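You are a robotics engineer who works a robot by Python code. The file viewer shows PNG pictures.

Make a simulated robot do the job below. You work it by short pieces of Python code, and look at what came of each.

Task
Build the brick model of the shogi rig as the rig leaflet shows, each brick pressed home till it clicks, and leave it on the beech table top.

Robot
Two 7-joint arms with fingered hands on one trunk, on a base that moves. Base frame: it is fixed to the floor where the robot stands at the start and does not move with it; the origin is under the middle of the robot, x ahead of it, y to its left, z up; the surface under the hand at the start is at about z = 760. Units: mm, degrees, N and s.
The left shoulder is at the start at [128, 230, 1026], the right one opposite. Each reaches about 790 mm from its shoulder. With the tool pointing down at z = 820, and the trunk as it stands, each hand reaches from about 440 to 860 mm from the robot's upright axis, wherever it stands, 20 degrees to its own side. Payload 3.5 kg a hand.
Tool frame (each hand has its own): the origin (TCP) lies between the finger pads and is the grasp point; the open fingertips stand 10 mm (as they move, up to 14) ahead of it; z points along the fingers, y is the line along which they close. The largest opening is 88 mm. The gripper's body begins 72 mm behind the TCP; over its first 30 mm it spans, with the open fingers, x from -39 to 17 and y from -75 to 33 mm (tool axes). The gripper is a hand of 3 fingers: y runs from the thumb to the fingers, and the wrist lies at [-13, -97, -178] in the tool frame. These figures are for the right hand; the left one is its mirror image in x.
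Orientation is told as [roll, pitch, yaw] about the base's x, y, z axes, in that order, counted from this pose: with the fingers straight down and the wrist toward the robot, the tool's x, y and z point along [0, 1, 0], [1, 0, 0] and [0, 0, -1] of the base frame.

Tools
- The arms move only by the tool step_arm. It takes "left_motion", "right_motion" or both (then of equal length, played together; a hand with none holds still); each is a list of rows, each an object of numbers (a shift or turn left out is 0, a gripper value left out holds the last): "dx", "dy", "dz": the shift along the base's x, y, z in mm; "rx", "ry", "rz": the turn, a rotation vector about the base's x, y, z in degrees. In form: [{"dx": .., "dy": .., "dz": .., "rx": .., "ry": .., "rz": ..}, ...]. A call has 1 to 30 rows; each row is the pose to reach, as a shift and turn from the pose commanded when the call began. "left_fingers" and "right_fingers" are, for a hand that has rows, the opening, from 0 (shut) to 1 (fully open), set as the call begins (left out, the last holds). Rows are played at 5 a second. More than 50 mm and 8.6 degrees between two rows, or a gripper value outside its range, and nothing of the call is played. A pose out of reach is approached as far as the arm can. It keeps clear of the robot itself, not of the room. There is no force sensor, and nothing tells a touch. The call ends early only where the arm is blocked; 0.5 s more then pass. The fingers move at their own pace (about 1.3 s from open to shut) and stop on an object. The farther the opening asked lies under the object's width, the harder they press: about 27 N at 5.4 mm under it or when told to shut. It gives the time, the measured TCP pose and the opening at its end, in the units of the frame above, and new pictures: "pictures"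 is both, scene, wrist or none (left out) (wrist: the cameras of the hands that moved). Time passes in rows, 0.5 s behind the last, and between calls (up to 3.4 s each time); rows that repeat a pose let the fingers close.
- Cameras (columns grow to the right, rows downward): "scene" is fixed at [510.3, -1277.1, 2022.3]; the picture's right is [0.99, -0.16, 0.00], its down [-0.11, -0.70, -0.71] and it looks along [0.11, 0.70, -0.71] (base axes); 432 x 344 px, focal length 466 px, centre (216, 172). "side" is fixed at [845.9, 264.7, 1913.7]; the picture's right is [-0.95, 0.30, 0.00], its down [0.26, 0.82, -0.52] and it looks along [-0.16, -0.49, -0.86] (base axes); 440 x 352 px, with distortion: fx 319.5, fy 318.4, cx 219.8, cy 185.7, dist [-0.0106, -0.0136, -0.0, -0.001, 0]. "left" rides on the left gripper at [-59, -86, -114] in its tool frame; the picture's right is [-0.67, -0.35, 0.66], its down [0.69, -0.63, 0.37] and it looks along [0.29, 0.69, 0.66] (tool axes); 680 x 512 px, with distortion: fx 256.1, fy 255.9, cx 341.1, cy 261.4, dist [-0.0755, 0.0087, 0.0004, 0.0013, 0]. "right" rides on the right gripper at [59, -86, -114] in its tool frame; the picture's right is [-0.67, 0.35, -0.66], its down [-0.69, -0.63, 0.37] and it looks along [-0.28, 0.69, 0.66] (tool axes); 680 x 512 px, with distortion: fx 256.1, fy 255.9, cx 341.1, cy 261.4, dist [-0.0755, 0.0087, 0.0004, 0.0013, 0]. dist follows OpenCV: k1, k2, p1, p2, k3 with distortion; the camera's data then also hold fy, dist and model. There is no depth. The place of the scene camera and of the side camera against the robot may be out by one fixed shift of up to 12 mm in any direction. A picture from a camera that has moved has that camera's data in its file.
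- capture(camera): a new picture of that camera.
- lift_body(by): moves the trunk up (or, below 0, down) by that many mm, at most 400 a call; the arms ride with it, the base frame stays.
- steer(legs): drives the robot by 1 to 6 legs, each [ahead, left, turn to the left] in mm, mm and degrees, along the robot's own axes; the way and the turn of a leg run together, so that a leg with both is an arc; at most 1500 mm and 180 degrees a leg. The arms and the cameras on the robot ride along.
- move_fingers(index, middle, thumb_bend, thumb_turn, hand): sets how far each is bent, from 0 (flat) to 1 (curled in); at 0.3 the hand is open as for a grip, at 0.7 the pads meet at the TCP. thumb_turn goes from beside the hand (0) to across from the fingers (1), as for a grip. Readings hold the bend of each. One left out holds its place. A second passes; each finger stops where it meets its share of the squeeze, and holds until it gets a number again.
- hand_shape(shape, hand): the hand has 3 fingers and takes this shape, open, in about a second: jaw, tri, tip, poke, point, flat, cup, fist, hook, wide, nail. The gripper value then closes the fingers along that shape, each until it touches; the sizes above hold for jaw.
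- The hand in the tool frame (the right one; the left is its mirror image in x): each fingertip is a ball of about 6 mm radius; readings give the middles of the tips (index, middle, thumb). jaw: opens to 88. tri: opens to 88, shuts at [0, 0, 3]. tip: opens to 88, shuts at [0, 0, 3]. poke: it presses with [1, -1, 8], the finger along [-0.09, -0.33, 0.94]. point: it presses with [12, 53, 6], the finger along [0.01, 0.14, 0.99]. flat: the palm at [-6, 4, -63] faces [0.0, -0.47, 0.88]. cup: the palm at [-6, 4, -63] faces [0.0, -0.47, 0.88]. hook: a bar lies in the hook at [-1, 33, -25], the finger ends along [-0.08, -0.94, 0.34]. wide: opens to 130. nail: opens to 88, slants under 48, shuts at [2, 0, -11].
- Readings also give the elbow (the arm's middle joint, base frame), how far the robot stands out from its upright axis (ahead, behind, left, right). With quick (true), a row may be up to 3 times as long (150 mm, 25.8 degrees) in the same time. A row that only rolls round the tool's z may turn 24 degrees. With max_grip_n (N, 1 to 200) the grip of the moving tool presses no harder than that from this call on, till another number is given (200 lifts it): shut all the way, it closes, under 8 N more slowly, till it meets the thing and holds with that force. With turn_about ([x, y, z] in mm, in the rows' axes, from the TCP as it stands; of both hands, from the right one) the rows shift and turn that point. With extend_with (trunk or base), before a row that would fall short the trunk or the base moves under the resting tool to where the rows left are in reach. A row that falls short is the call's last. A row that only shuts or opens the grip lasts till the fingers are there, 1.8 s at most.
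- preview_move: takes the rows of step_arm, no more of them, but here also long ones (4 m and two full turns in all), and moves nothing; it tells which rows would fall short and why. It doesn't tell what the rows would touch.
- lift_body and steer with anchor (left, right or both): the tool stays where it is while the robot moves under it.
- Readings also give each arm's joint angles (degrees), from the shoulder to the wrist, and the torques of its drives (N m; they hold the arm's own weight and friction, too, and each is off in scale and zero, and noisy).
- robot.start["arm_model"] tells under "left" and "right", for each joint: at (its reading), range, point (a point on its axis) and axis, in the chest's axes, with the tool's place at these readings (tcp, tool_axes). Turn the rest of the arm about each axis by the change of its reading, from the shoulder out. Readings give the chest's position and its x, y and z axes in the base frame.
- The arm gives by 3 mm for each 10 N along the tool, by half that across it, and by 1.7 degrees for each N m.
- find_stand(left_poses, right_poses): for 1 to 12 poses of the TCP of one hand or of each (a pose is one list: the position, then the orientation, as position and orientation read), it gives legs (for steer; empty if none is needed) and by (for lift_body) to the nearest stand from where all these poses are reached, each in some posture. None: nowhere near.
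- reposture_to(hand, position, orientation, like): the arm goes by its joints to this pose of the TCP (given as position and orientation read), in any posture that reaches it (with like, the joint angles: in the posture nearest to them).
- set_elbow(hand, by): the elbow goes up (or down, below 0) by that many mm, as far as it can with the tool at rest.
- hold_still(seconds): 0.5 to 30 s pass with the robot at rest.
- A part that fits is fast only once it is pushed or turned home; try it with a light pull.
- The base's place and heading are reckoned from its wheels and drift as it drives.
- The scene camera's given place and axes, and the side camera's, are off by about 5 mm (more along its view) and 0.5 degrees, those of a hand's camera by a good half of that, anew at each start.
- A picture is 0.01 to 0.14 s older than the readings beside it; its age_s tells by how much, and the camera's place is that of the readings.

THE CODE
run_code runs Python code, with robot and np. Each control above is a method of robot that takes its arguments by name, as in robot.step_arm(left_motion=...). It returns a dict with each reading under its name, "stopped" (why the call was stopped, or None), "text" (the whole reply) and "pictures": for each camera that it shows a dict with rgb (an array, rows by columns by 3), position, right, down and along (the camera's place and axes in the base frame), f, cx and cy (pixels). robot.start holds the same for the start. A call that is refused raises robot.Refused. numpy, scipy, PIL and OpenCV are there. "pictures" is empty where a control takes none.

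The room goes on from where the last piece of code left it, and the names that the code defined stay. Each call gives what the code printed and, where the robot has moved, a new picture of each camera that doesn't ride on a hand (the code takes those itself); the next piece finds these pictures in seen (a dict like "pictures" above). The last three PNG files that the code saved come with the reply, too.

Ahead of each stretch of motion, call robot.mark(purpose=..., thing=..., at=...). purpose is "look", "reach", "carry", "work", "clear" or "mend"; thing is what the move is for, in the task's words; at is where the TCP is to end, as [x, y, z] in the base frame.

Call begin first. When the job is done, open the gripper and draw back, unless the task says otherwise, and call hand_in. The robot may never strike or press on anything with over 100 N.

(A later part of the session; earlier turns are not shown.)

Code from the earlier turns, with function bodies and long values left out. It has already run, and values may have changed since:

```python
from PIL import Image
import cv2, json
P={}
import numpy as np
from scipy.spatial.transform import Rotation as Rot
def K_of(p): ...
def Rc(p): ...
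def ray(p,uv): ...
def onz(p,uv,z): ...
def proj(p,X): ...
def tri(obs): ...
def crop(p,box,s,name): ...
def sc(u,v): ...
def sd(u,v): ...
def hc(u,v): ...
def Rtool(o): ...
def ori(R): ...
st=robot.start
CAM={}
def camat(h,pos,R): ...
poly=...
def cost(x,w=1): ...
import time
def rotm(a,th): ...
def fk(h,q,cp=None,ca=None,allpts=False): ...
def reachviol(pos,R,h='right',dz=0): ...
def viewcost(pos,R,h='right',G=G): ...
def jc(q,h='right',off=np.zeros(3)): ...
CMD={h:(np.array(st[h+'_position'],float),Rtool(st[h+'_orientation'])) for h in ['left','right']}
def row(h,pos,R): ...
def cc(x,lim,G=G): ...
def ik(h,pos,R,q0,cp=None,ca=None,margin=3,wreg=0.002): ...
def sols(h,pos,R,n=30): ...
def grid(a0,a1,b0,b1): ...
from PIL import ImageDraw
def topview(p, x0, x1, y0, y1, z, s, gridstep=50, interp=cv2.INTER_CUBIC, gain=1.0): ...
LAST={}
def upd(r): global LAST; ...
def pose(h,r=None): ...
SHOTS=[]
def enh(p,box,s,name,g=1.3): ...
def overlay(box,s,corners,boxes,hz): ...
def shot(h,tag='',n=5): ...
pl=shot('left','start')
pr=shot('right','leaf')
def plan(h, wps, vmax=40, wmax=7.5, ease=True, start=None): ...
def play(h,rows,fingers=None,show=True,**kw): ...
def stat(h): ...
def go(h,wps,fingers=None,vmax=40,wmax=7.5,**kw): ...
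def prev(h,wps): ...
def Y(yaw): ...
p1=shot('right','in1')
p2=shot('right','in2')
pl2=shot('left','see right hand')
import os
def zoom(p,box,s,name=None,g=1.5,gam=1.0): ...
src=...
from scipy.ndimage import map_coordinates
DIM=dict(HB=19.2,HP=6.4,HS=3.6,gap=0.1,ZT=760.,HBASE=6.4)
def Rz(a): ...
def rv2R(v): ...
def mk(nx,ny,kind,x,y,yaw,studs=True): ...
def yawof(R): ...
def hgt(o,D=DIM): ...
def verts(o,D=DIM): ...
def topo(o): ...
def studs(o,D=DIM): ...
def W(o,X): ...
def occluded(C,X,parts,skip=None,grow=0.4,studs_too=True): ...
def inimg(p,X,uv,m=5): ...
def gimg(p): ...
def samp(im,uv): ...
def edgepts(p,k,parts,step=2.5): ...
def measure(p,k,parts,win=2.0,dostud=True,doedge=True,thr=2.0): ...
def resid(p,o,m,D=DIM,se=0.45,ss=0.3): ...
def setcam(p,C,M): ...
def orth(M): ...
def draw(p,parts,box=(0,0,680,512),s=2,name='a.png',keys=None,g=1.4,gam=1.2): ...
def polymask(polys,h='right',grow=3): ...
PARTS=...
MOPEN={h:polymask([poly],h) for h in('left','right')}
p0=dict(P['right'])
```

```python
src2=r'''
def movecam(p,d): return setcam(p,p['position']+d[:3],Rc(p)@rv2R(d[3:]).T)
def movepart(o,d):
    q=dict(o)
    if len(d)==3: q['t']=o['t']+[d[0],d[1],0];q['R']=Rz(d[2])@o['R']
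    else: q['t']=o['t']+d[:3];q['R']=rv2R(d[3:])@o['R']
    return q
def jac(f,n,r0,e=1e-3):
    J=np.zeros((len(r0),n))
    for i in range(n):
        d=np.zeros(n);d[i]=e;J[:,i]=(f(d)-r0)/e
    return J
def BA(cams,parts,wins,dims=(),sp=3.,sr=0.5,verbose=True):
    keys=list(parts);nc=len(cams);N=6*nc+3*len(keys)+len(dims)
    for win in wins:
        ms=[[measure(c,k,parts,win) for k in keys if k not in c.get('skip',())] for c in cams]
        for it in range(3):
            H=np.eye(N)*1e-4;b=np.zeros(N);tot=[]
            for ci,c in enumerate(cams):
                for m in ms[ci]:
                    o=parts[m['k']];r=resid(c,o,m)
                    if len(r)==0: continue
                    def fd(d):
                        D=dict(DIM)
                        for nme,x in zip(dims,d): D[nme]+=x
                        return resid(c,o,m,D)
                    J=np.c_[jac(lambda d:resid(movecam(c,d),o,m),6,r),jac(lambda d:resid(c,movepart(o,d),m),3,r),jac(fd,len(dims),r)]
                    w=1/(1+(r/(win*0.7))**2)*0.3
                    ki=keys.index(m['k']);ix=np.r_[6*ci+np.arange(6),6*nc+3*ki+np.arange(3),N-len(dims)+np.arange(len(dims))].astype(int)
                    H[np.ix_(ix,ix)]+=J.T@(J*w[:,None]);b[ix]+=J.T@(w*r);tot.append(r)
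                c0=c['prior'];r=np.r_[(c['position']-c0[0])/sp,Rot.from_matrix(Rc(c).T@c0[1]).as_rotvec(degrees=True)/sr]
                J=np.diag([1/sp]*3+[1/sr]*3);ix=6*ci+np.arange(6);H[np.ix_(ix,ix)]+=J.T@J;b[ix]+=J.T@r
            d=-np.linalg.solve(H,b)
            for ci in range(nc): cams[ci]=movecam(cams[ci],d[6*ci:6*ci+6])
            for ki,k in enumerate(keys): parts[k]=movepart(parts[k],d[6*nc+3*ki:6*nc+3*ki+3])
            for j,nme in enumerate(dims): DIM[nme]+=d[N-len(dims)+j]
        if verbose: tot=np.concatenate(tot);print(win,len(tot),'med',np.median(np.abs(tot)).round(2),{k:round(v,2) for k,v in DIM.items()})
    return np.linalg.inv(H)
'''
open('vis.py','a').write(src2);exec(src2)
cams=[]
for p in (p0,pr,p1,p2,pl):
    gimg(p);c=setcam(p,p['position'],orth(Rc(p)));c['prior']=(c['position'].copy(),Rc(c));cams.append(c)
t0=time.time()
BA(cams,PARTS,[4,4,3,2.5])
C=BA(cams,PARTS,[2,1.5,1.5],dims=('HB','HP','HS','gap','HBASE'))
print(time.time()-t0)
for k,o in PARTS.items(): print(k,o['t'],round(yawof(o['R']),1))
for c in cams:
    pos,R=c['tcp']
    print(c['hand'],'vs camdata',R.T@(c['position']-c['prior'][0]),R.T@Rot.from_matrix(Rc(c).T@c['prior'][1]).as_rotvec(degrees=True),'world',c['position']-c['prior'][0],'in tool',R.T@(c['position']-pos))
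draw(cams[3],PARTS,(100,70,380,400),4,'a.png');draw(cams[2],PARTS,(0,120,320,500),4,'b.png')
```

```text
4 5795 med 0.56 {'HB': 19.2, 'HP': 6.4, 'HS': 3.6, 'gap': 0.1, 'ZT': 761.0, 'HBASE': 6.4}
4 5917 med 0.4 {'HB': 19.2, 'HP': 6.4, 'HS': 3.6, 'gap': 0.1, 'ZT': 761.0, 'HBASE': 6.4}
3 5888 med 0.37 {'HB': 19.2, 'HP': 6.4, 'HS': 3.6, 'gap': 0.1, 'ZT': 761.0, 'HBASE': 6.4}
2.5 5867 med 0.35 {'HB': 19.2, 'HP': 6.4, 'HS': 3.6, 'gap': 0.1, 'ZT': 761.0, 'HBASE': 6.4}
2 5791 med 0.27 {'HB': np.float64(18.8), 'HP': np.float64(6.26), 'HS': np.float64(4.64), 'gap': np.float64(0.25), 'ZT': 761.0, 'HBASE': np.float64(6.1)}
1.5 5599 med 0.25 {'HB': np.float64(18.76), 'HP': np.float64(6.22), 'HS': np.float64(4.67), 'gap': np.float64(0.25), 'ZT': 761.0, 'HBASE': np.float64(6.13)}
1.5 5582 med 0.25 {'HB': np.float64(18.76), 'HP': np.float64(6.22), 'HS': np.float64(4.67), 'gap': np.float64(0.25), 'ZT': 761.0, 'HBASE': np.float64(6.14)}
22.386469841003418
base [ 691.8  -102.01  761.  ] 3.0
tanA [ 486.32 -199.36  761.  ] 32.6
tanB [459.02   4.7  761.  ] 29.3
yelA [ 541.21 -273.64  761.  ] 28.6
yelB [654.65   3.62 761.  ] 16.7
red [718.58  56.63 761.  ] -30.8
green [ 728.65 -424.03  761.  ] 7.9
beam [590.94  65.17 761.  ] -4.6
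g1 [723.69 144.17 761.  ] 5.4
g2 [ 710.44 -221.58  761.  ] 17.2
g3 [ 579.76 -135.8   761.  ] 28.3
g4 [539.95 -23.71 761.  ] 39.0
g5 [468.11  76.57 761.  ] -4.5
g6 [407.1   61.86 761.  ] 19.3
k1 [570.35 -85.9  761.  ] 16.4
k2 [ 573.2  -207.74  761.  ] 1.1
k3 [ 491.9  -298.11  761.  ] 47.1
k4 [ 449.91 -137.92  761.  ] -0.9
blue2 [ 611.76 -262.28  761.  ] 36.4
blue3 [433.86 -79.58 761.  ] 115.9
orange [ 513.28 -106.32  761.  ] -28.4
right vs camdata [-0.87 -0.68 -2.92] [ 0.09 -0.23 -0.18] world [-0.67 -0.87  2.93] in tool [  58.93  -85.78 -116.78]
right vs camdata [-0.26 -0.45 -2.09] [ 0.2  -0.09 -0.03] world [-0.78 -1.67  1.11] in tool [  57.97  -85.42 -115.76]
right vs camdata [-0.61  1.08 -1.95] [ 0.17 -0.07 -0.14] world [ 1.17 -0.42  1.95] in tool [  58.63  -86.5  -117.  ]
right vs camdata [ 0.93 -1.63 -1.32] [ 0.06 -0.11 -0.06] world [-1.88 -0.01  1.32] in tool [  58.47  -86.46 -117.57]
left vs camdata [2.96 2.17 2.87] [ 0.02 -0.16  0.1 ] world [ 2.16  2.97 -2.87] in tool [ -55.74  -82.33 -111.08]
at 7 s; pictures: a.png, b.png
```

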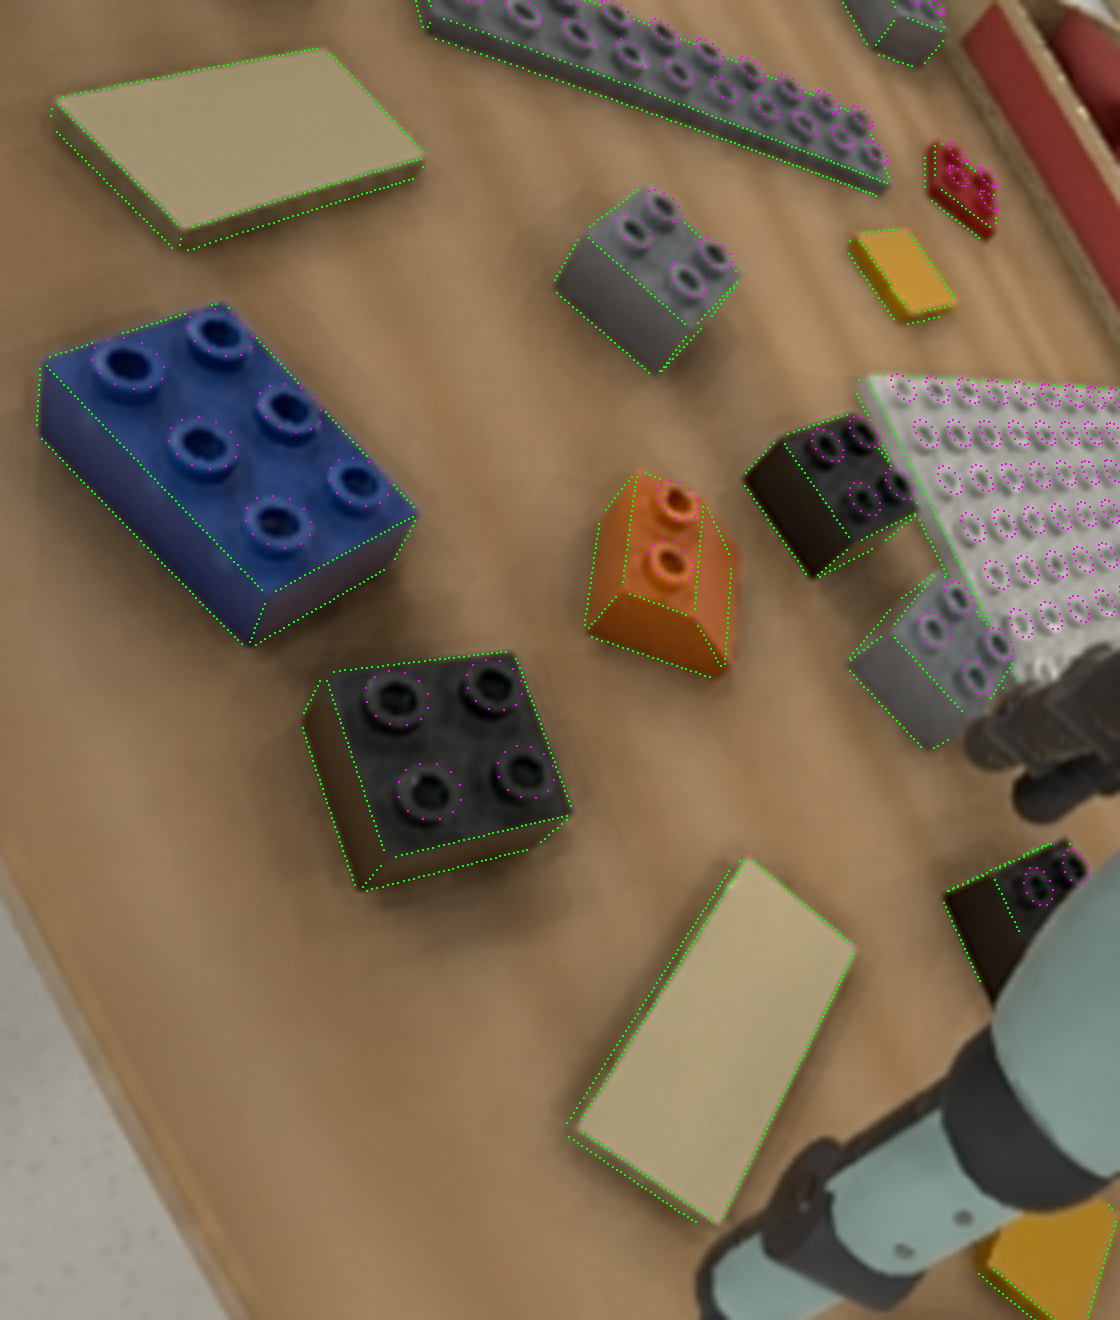

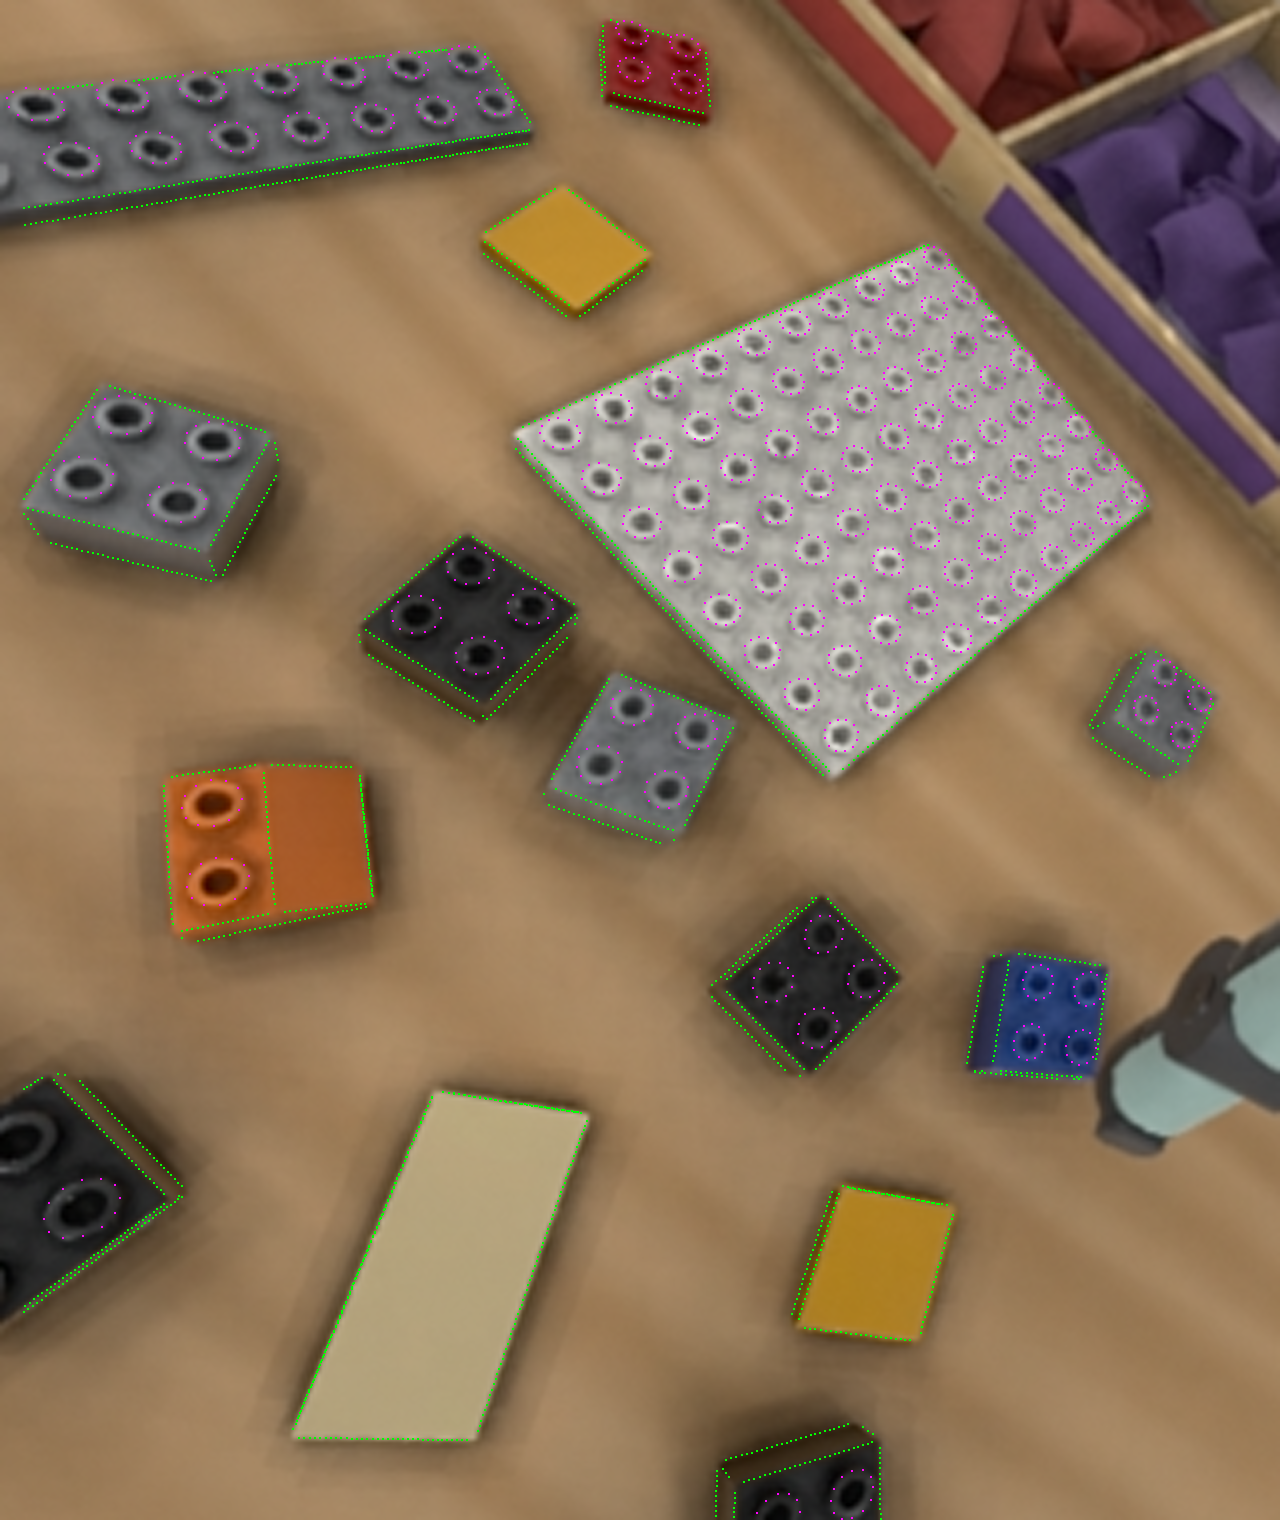

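```python
DIM.update(HB=19.2,HP=6.4,HS=4.5,gap=0.15,HBASE=6.4)
BA(cams,PARTS,[1.5,1.5])
HE={}
def handeye(h,cs):
    ts=[c['tcp'][1].T@(c['position']-c['tcp'][0]) for c in cs];Ms=[Rc(c)@c['tcp'][1] for c in cs]
    HE[h]=(np.mean(ts,0),orth(np.mean(Ms,0)));print(h,HE[h][0],np.std(ts,0))
handeye('right',cams[:4]);handeye('left',cams[4:])
def camfrom(p,tcp=None):
    pos,R=tcp or p['tcp'];t,M=HE[p['hand']];gimg(p)
    c=setcam(p,pos+R@t,M@R.T);c['prior']=(c['position'].copy(),Rc(c));return c
def tcpof(c):
    t,M=HE[c['hand']];R=Rc(c).T@M;return c['position']-R@t,R
def drawtips(c,box,s,name,parts=None):
    im=draw(c,parts if parts is not None else PARTS,box,s,None);d=ImageDraw.Draw(im);pos,R=tcpof(c)
    for tp in c['tips']:
        X=pos+R@tp;v=X-c['position'];v/=np.linalg.norm(v);a=np.cross(v,[0,0,1]);a/=np.linalg.norm(a);b=np.cross(v,a)
        th=np.linspace(0,6.283,40);uv=(proj(c,X+6*(np.cos(th)[:,None]*a+np.sin(th)[:,None]*b))-box[:2]+0.5)*s-0.5
        for u,v in uv: d.rectangle([u-.5,v-.5,u+.5,v+.5],fill=(255,255,0))
    if name: im.save(name)
    return im
o=PARTS['tanA'];yw=yawof(o['R']);R=Y(yw)
g=o['t']+R@[1.0,0,0]
go('right',[([g[0],g[1],761+32],R)],fingers=76/88,vmax=15)
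print(LAST['right_fingertips'],LAST['right_bend'])
p=shot('right','over tanA');c=camfrom(p);c['mask']=polymask([poly],'right',8)
drawtips(c,(200,200,440,440),5,'a.png');
```

```text
1.5 5626 med 0.27 {'HB': 19.2, 'HP': 6.4, 'HS': 4.5, 'gap': 0.15, 'ZT': 761.0, 'HBASE': 6.4}
1.5 5576 med 0.27 {'HB': 19.2, 'HP': 6.4, 'HS': 4.5, 'gap': 0.15, 'ZT': 761.0, 'HBASE': 6.4}
right [  58.59  -85.94 -118.34] [0.24 0.68 0.92]
left [ -55.    -82.47 -113.1 ] [0. 0. 0.]
right t 8.4 at [ 485.5 -197.6  792.7] [0.3, -0.1, 32.4] err [ 0.11  0.98 -0.3 ] [ 0.31  0.08 -0.26] w 76.9
[[4.3, 43.6, 4.2], [-9.1, 43.8, 3.0], [0.1, -44.4, 3.2]] [0.35, 0.35, 0.36, 0.98]
at 8 s; pictures: scene, side, a.png
```

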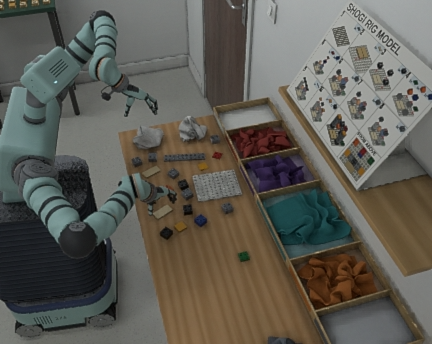

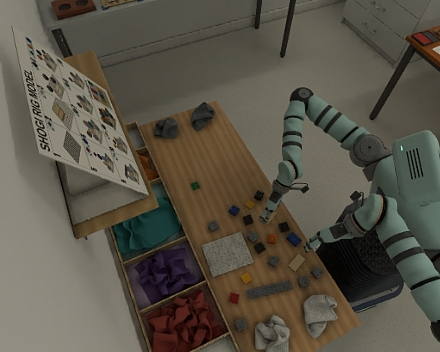

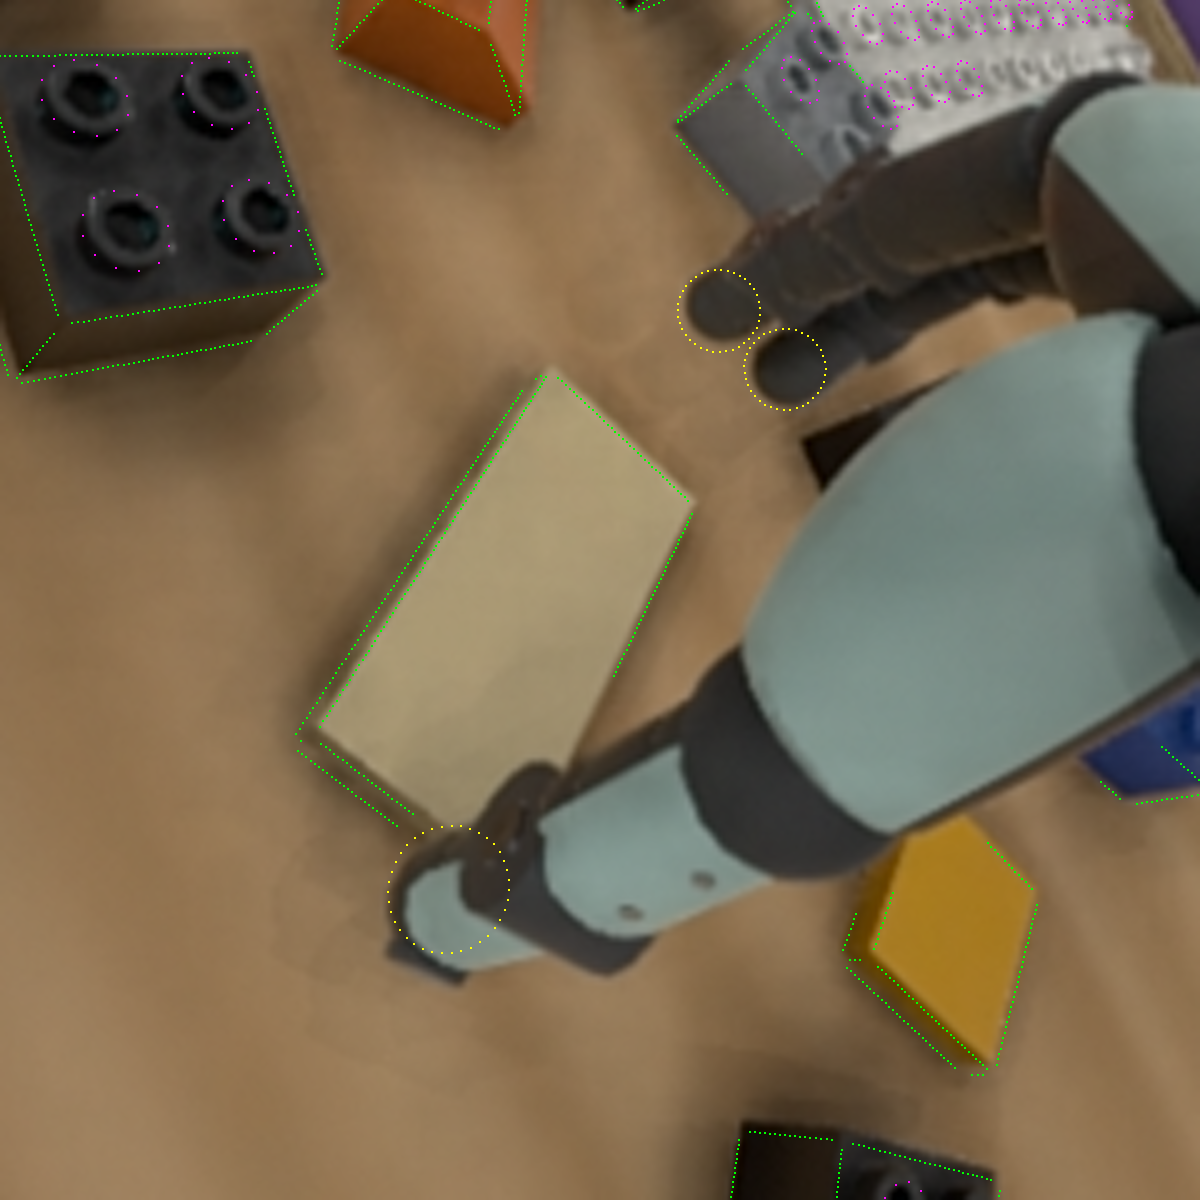

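```python
src3=r'''
def handmask(p,grow=3):
    # palm and wrist are fixed in the picture; the digits are drawn from their tips
    h=p['hand'];t,M=HE[h];c=setcam(p,t,M);m=np.zeros((512,680),np.uint8)
    fl=lambda q:(np.c_[682-np.array(q,float)[:,0],np.array(q,float)[:,1]] if h=='left' else np.array(q,float))
    cv2.fillPoly(m,[fl([(408,222),(420,213),(440,217),(480,230),(555,280),(615,250),(690,230),(690,520),(532,520),(505,425),(443,335),(400,330),(400,270)]).round().astype(np.int32)],1)
    def ball(X,r):
        v=X-t;v=v/np.linalg.norm(v);a=np.cross(v,[0,0,1.]);a/=np.linalg.norm(a);b=np.cross(v,a)
        th=np.linspace(0,6.283,16);return proj(c,X+r*(np.cos(th)[:,None]*a+np.sin(th)[:,None]*b))
    def hull(*a): cv2.fillPoly(m,[cv2.convexHull(np.vstack(a).round().astype(np.int32))],1)
    T=p['tips']
    for i in(0,1):
        mid=ball(T[i]+[0,0.18*(62-T[i][1])+2,-22],8.5)
        hull(ball(T[i],6),mid);hull(mid,fl([(415,220),(412,262),(430,275)]))
    mid=ball(T[2]+[0,0.0,-20],9.5)
    hull(ball(T[2],7),ball(T[2]+[0,-4,-2],6),mid)
    k=(50+T[2][1])/28
    hull(mid,fl([(336+8*k,338-14*k),(352+8*k,368-14*k),(443,335)]))
    hull(fl([(336+8*k,338-14*k),(352+6*k,305-14*k),(385,276-12*k),(425,262-5*k),(443,335),(365,372-8*k)]))
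    return cv2.dilate(m,np.ones((2*grow+1,2*grow+1),np.uint8))>0
def locate(c,parts,keys=None,wins=(3,2,1.5),free=(),sp=1.0,sr=0.3,fprior=None):
    # fits the camera on the fixed parts and the poses of the parts in free ({name:3 or 6})
    keys=list(keys or parts);free=dict(free);off={};N=6
    for k,n in free.items(): off[k]=N;N+=n
    start={k:dict(parts[k]) for k in free}
    for win in wins:
        ms=[measure(c,k,parts,win) for k in keys]
        for it in range(3):
            H=np.eye(N)*1e-6;b=np.zeros(N);st_={}
            for m in ms:
                k=m['k'];o=parts[k];r=resid(c,o,m)
                if len(r)==0: continue
                J=jac(lambda d:resid(movecam(c,d),o,m),6,r);ix=np.arange(6)
                if k in free: J=np.c_[J,jac(lambda d:resid(c,movepart(o,d),m),free[k],r)];ix=np.r_[ix,off[k]+np.arange(free[k])]
                w=1/(1+(r/(win*0.7))**2)*0.3
                H[np.ix_(ix,ix)]+=J.T@(J*w[:,None]);b[ix]+=J.T@(w*r);st_[k]=(len(r),round(float(np.median(np.abs(r))),2))
            c0=c['prior'];s=np.array([sp]*3+[sr]*3);r=np.r_[c['position']-c0[0],Rot.from_matrix(Rc(c).T@c0[1]).as_rotvec(degrees=True)]
            H[:6,:6]+=np.diag(1/s**2);b[:6]+=r/s**2
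            for k,n in free.items():
                s=np.array((fprior or {}).get(k,[5]*n),float);o=parts[k];rv=Rot.from_matrix(o['R']@start[k]['R'].T).as_rotvec(degrees=True);dt=o['t']-start[k]['t']
                r=np.r_[dt,rv] if n==6 else np.r_[dt[:2],rv[2]];ix=off[k]+np.arange(n);H[ix,ix]+=1/s**2;b[ix]+=r/s**2
            d=-np.linalg.solve(H,b);c=movecam(c,d[:6])
            for k,n in free.items(): parts[k]=movepart(parts[k],d[off[k]:off[k]+n])
    sd_=np.sqrt(np.diag(np.linalg.inv(H)));c['sd']=sd_[:6];c['fit']=st_;c['fsd']={k:sd_[off[k]:off[k]+n] for k,n in free.items()}
    return c
'''
open('vis.py','a').write(src3);exec(src3)
CAMS=list(cams)
def report(c):
    pos,R=tcpof(c);h=c['hand']
    print('vision tcp',pos,ori(R),'-read',pos-c['tcp'][0],Rot.from_matrix(R@c['tcp'][1].T).as_rotvec(degrees=True),'-cmd',pos-CMD[h][0],'sd',c['sd'])
for cc_ in cams: print(cc_['tcp'][1].T@(cc_['position']-cc_['tcp'][0]))
c['mask']=handmask(c);c=locate(c,PARTS);report(c);print(c['fit']);CAMS.append(c)
pos,Rv=tcpof(c);e=pos-CMD['right'][0]
tg=np.array([g[0],g[1],761+11.3])-e*[1,1,0]
print(tg)
go('right',[(tg,R)],vmax=7)
print(LAST['right_fingertips'],LAST['right_bend'],LAST['right_joint torques'])
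p=shot('right','at tanA');c=camfrom(p);c['mask']=handmask(c);c=locate(c,PARTS);report(c);CAMS.append(c)
drawtips(c,(200,200,440,440),5,'a.png');
a=p['rgb'].copy();a[c['mask']]//=2;Image.fromarray(a).save('b.png')
```

```text
[  58.77  -85.86 -119.28]
[  58.18  -85.09 -116.83]
[  58.63  -85.82 -118.52]
[  58.77  -86.98 -118.73]
[ -55.    -82.47 -113.1 ]
vision tcp [ 484.25 -198.6   793.55] [ 0.3  -0.1  32.38] -read [-1.25 -1.    0.85] [-0.   -0.01 -0.02] -cmd [-1.14 -0.02  0.55] sd [0.09 0.1  0.08 0.02 0.03 0.02]
{'base': (69, 0.45), 'tanA': (91, 0.17), 'tanB': (109, 0.22), 'yelA': (55, 0.33), 'yelB': (33, 0.15), 'red': (21, 0.75), 'beam': (141, 0.27), 'g1': (29, 0.32), 'g3': (44, 0.22), 'g4': (70, 0.32), 'g5': (51, 0.28), 'g6': (28, 0.32), 'k1': (65, 0.46), 'k2': (2, 0.66), 'k3': (94, 0.51), 'k4': (129, 0.49), 'blue2': (13, 0.16), 'blue3': (156, 0.55), 'orange': (79, 0.4)}
[ 486.54 -198.57  772.3 ]
right t 9.7 at [ 485.  -197.3  773.4] [0.3, -0.1, 32.4] err [-1.54  1.27  1.1 ] [ 0.31  0.08 -0.26] w 76.7
[[4.3, 43.6, 4.2], [-9.1, 43.8, 3.0], [0.1, -44.4, 3.2]] [0.35, 0.35, 0.36, 0.98] [11.04, 4.99, 7.63, 0.5, -0.25, 0.12, 0.11]
vision tcp [ 483.88 -197.77  772.2 ] [ 0.31 -0.1  32.35] -read [-1.12 -0.47 -1.2 ] [ 0.01  0.01 -0.05] -cmd [-2.66  0.8  -0.1 ] sd [0.08 0.09 0.07 0.02 0.03 0.02]
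at 10 s; pictures: scene, side, a.png, b.png
```

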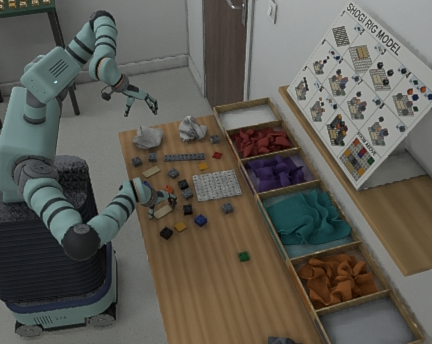

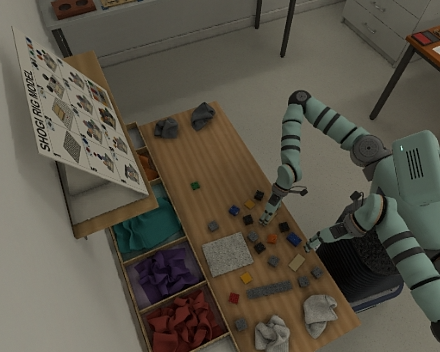

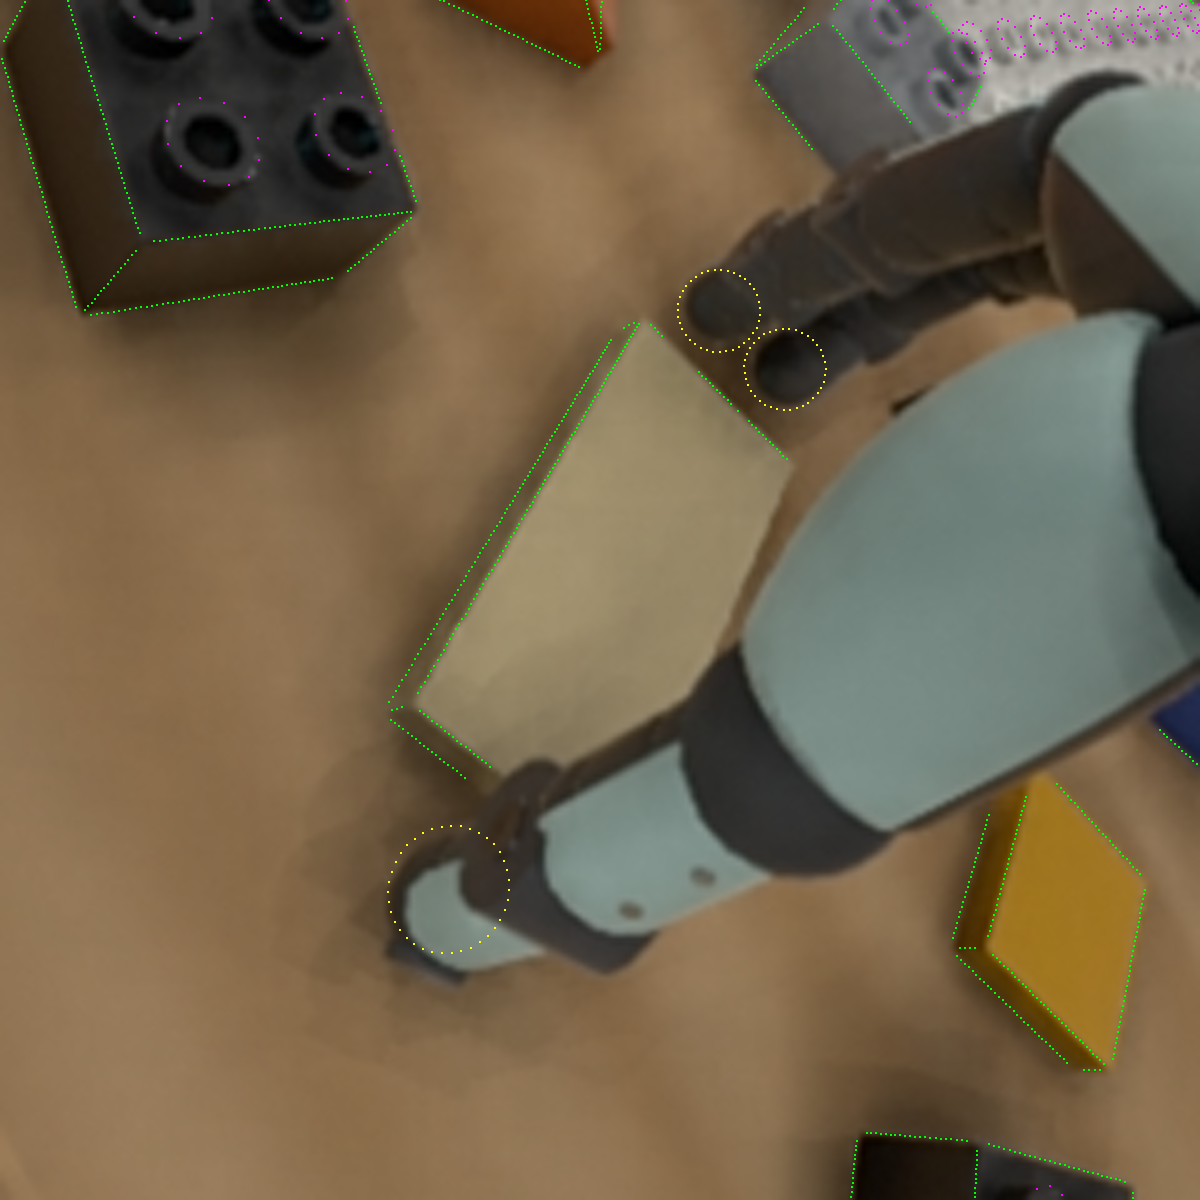

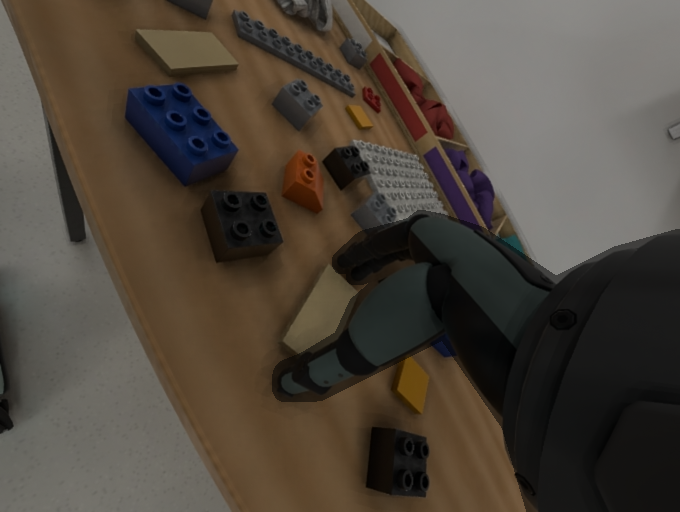

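```python
def look(h,tag='',free=(),keys=None,fprior=None,wins=(3,2,1.5),quiet=False,n=5,parts=None):
    p=shot(h,tag,n);c=camfrom(p);c['mask']=handmask(c);c['cmd']=CMD[h]
    c=locate(c,parts if parts is not None else PARTS,keys,wins,free,fprior=fprior)
    if not quiet: report(c)
    CAMS.append(c);return c
c=look('right','again')
print(np.abs(c['f32']-CAMS[-2]['f32']).mean(), c['tcp'][0])
r=robot.capture(camera='right');print(r['pictures']['right']['position'],CAMS[-2]['age_s'],SHOTS[-2]['position'])
```

```text
vision tcp [ 483.87 -197.77  772.2 ] [ 0.31 -0.1  32.35] -read [-1.13 -0.47 -1.2 ] [ 0.01  0.01 -0.05] -cmd [-2.66  0.8  -0.1 ] sd [0.08 0.09 0.07 0.02 0.03 0.02]
2.723962 [ 485.  -197.3  773.4]
[ 383.  -193.8  887.6] 0.03 [ 383.  -193.8  887.6]
at 10 s; pictures: none, as the robot has not moved
```

```python
def grip(h,f,n=1,**kw):
    return play(h,[CMD[h]]*n,fingers=f,**kw)
grip('right',0,max_grip_n=12)
print(LAST['right_fingertips'],LAST['right_bend'])
c=look('right','closed tanA',free={'tanA':6},fprior={'tanA':[3,3,1,3,3,3]})
print(PARTS['tanA']['t'],Rot.from_matrix(PARTS['tanA']['R']).as_euler('xyz',degrees=True),c['fsd'])
drawtips(c,(240,220,420,400),6,'a.png');
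```

```text
right t 11.0 at [ 485.5 -196.1  772.6] [0.3, -0.1, 32.4] err [-1.04  2.47  0.3 ] [ 0.31  0.08 -0.26] w 57.5
[[4.9, 33.9, 4.3], [-9.0, 33.7, 2.9], [0.3, -35.4, 3.3]] [0.44, 0.44, 0.44, 0.99]
vision tcp [ 483.67 -197.64  772.79] [ 0.31 -0.12 32.35] -read [-1.83 -1.54  0.19] [ 0.02 -0.01 -0.05] -cmd [-2.87  0.92  0.49] sd [0.08 0.1  0.08 0.02 0.03 0.02]
[ 485.55 -201.69  760.93] [-4.55 -0.18 33.07] {'tanA': array([1.03, 0.59, 0.98, 2.54, 2.45, 1.17])}
at 11 s; pictures: scene, side, a.png
```

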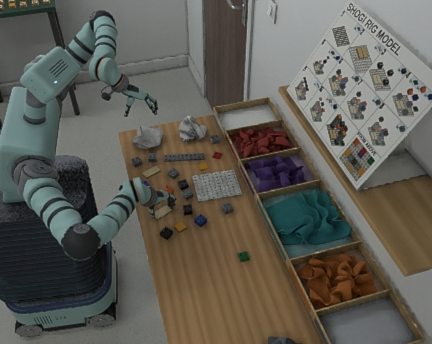

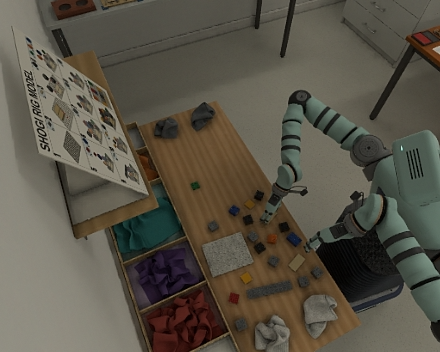

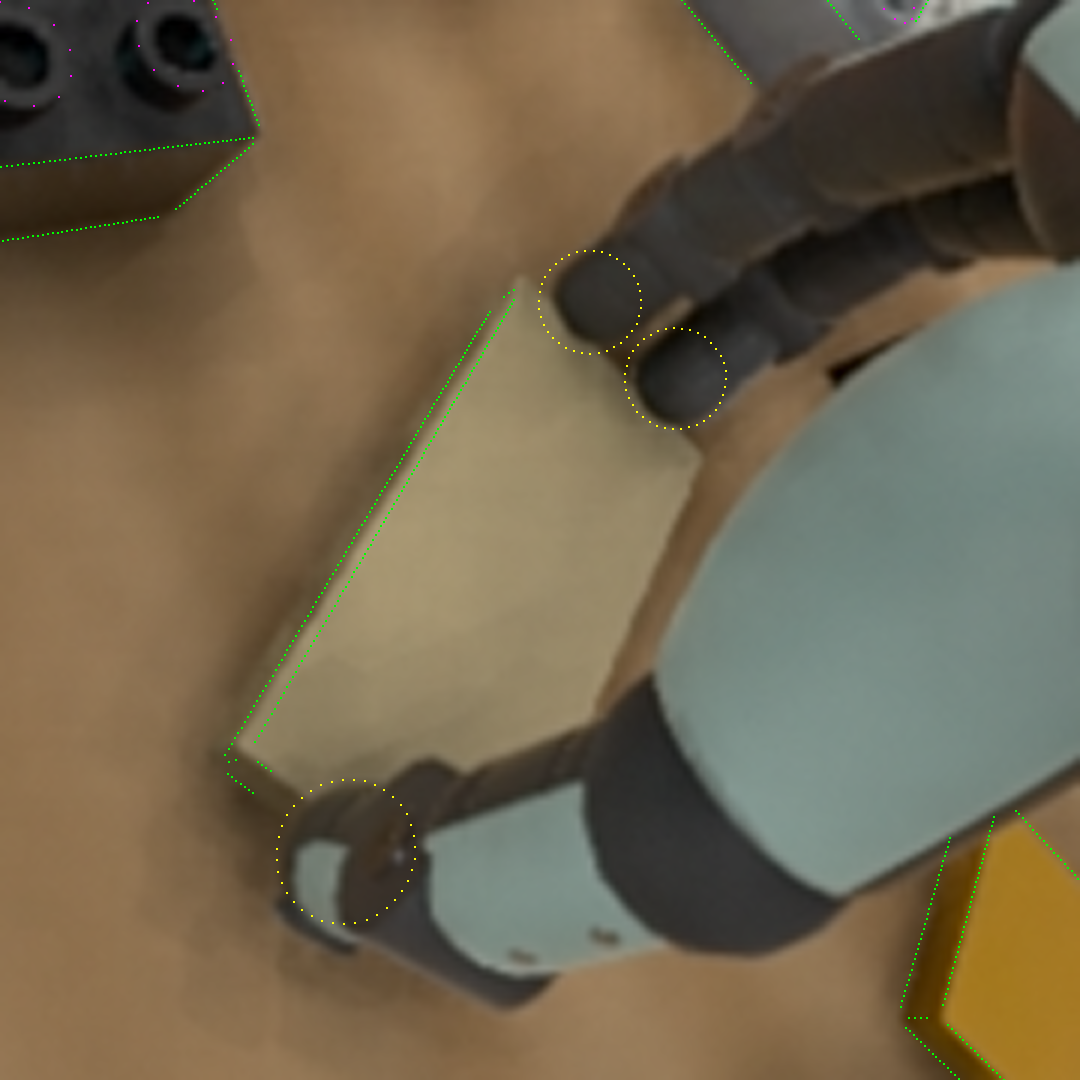

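```python
a=zoom(CAMS[-2],(260,240,400,380),5,None,1.8,1.2);b=zoom(c,(260,240,400,380),5,None,1.8,1.2)
o_=Image.new('RGB',(1400,700));o_.paste(a,(0,0));o_.paste(b,(700,0));o_.save('a.png')
pL=shot('left','see grip',8)
zoom(pL,(550,160,680,260),10,'b.png',1.3,1.1);
```

```text
at 11 s; pictures: a.png, b.png
```

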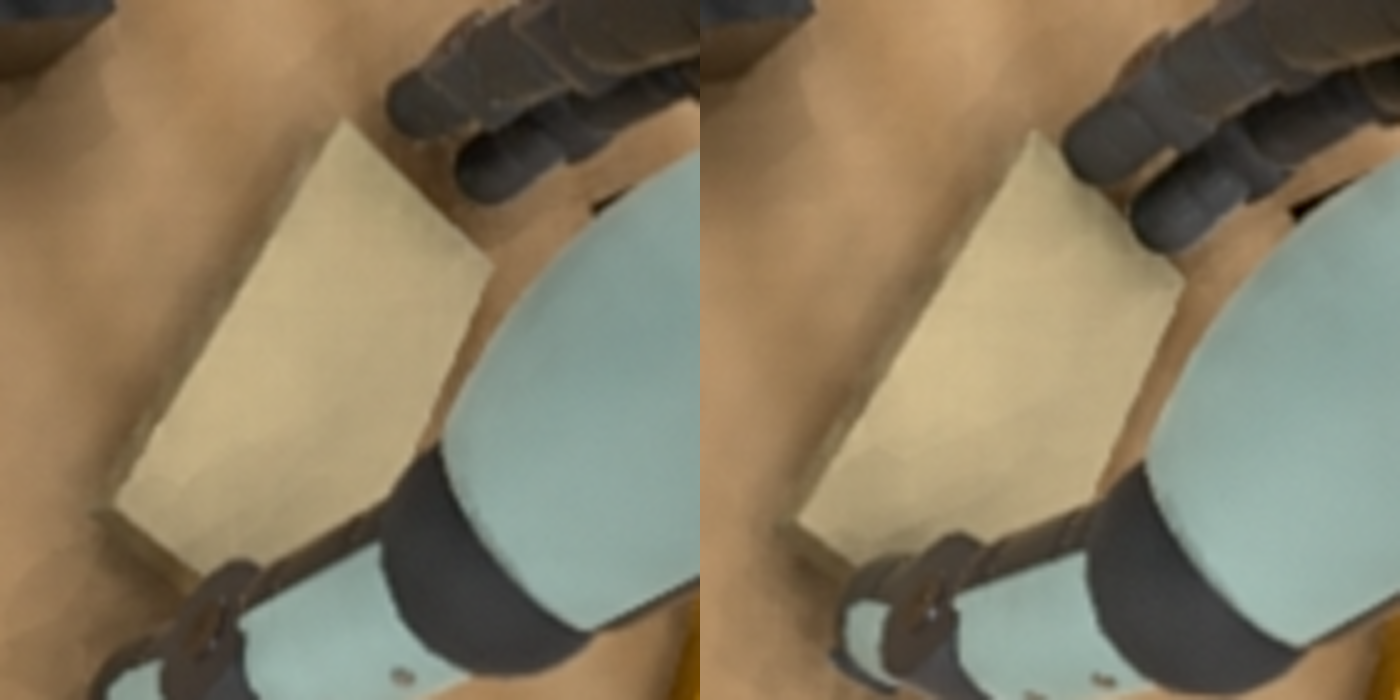

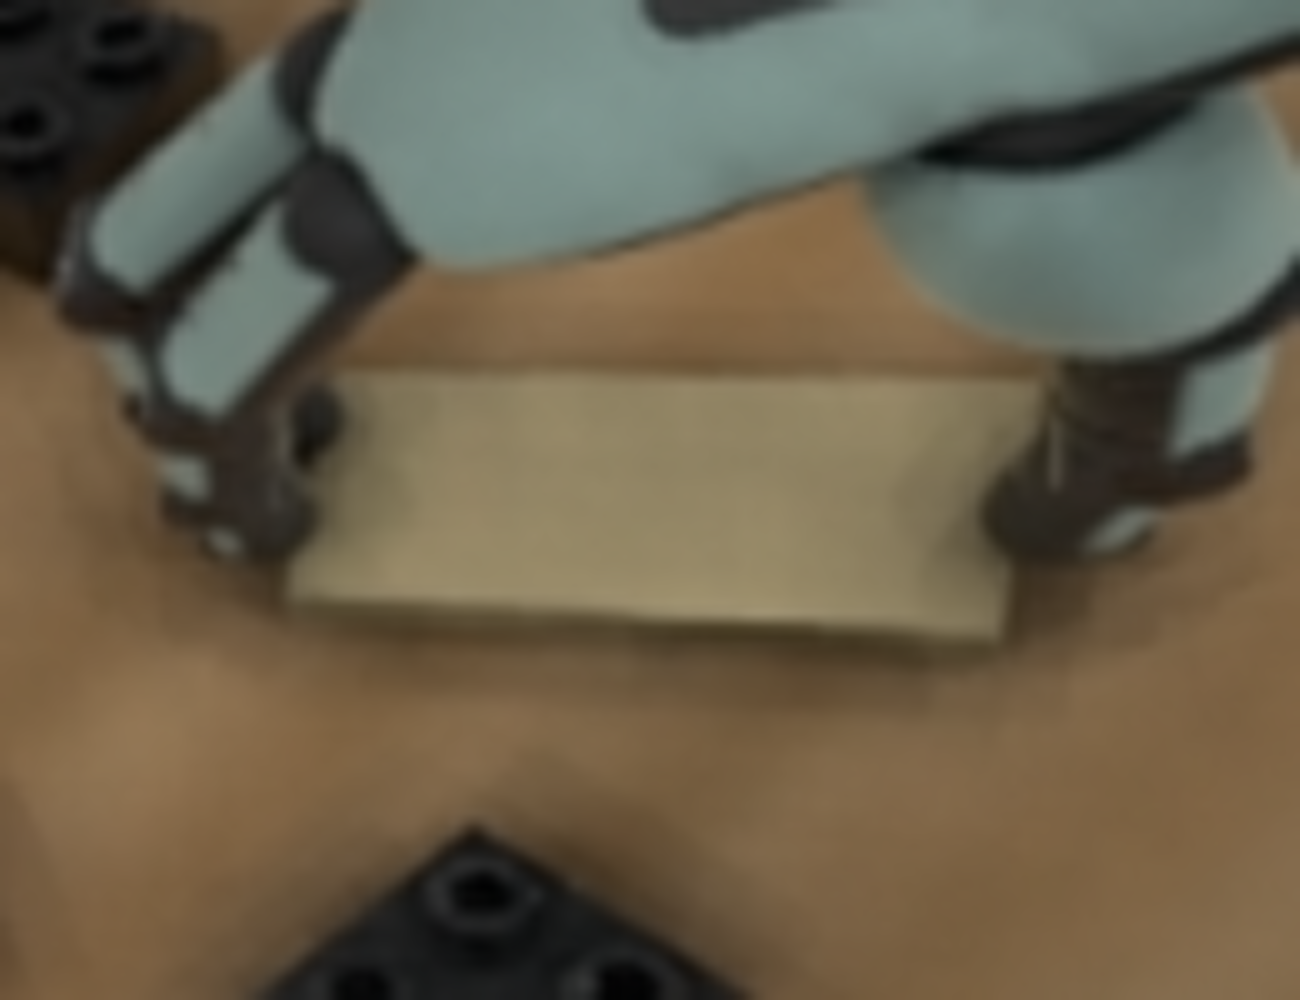

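```python
PARTS['tanA']['R']=Rz(32.6);PARTS['tanA']['t']=np.array([485.,-200.3,761.])
robot.mark(purpose='reach',thing='tan tile',at=[485,-199,768])
p_,R=CMD['right']
play('right',[(p_,R),(p_,R),(p_+[0,-0.5,-2.5],R),(p_+[0,-1,-5],R),(p_+[0,-1,-5],R)],fingers=72/88)
print(LAST['right_fingertips'],LAST['right_bend'],LAST['right_joint torques'])
c=look('right','low tanA',free={'tanA':3})
print(PARTS['tanA']['t'],yawof(PARTS['tanA']['R']),c['fsd'])
drawtips(c,(240,220,420,400),6,'a.png');
pL=shot('left','see grip',8)
zoom(pL,(550,160,680,260),10,'b.png',1.3,1.1);
```

```text
right t 12.9 at [ 486.4 -198.8  769.6] [0.2, -0.2, 32.5] err [-0.14  0.77  2.3 ] [ 0.28 -0.06 -0.16] w 71.8
[[5.2, 42.0, 3.9], [-8.8, 41.8, 2.9], [0.2, -43.6, 1.7]] [0.37, 0.38, 0.37, 0.98] [8.79, 4.82, 5.33, 0.11, 0.05, -0.13, 0.02]
vision tcp [ 484.71 -198.56  769.44] [ 0.27 -0.4  32.38] -read [-1.69  0.24 -0.16] [ 0.16 -0.13 -0.12] -cmd [-1.82  1.01  2.14] sd [0.08 0.1  0.07 0.02 0.03 0.02]
[ 483.82 -200.5   761.  ] 32.17080225136718 {'tanA': array([0.14, 0.12, 0.26])}
at 13 s; pictures: scene, side, a.png, b.png
```

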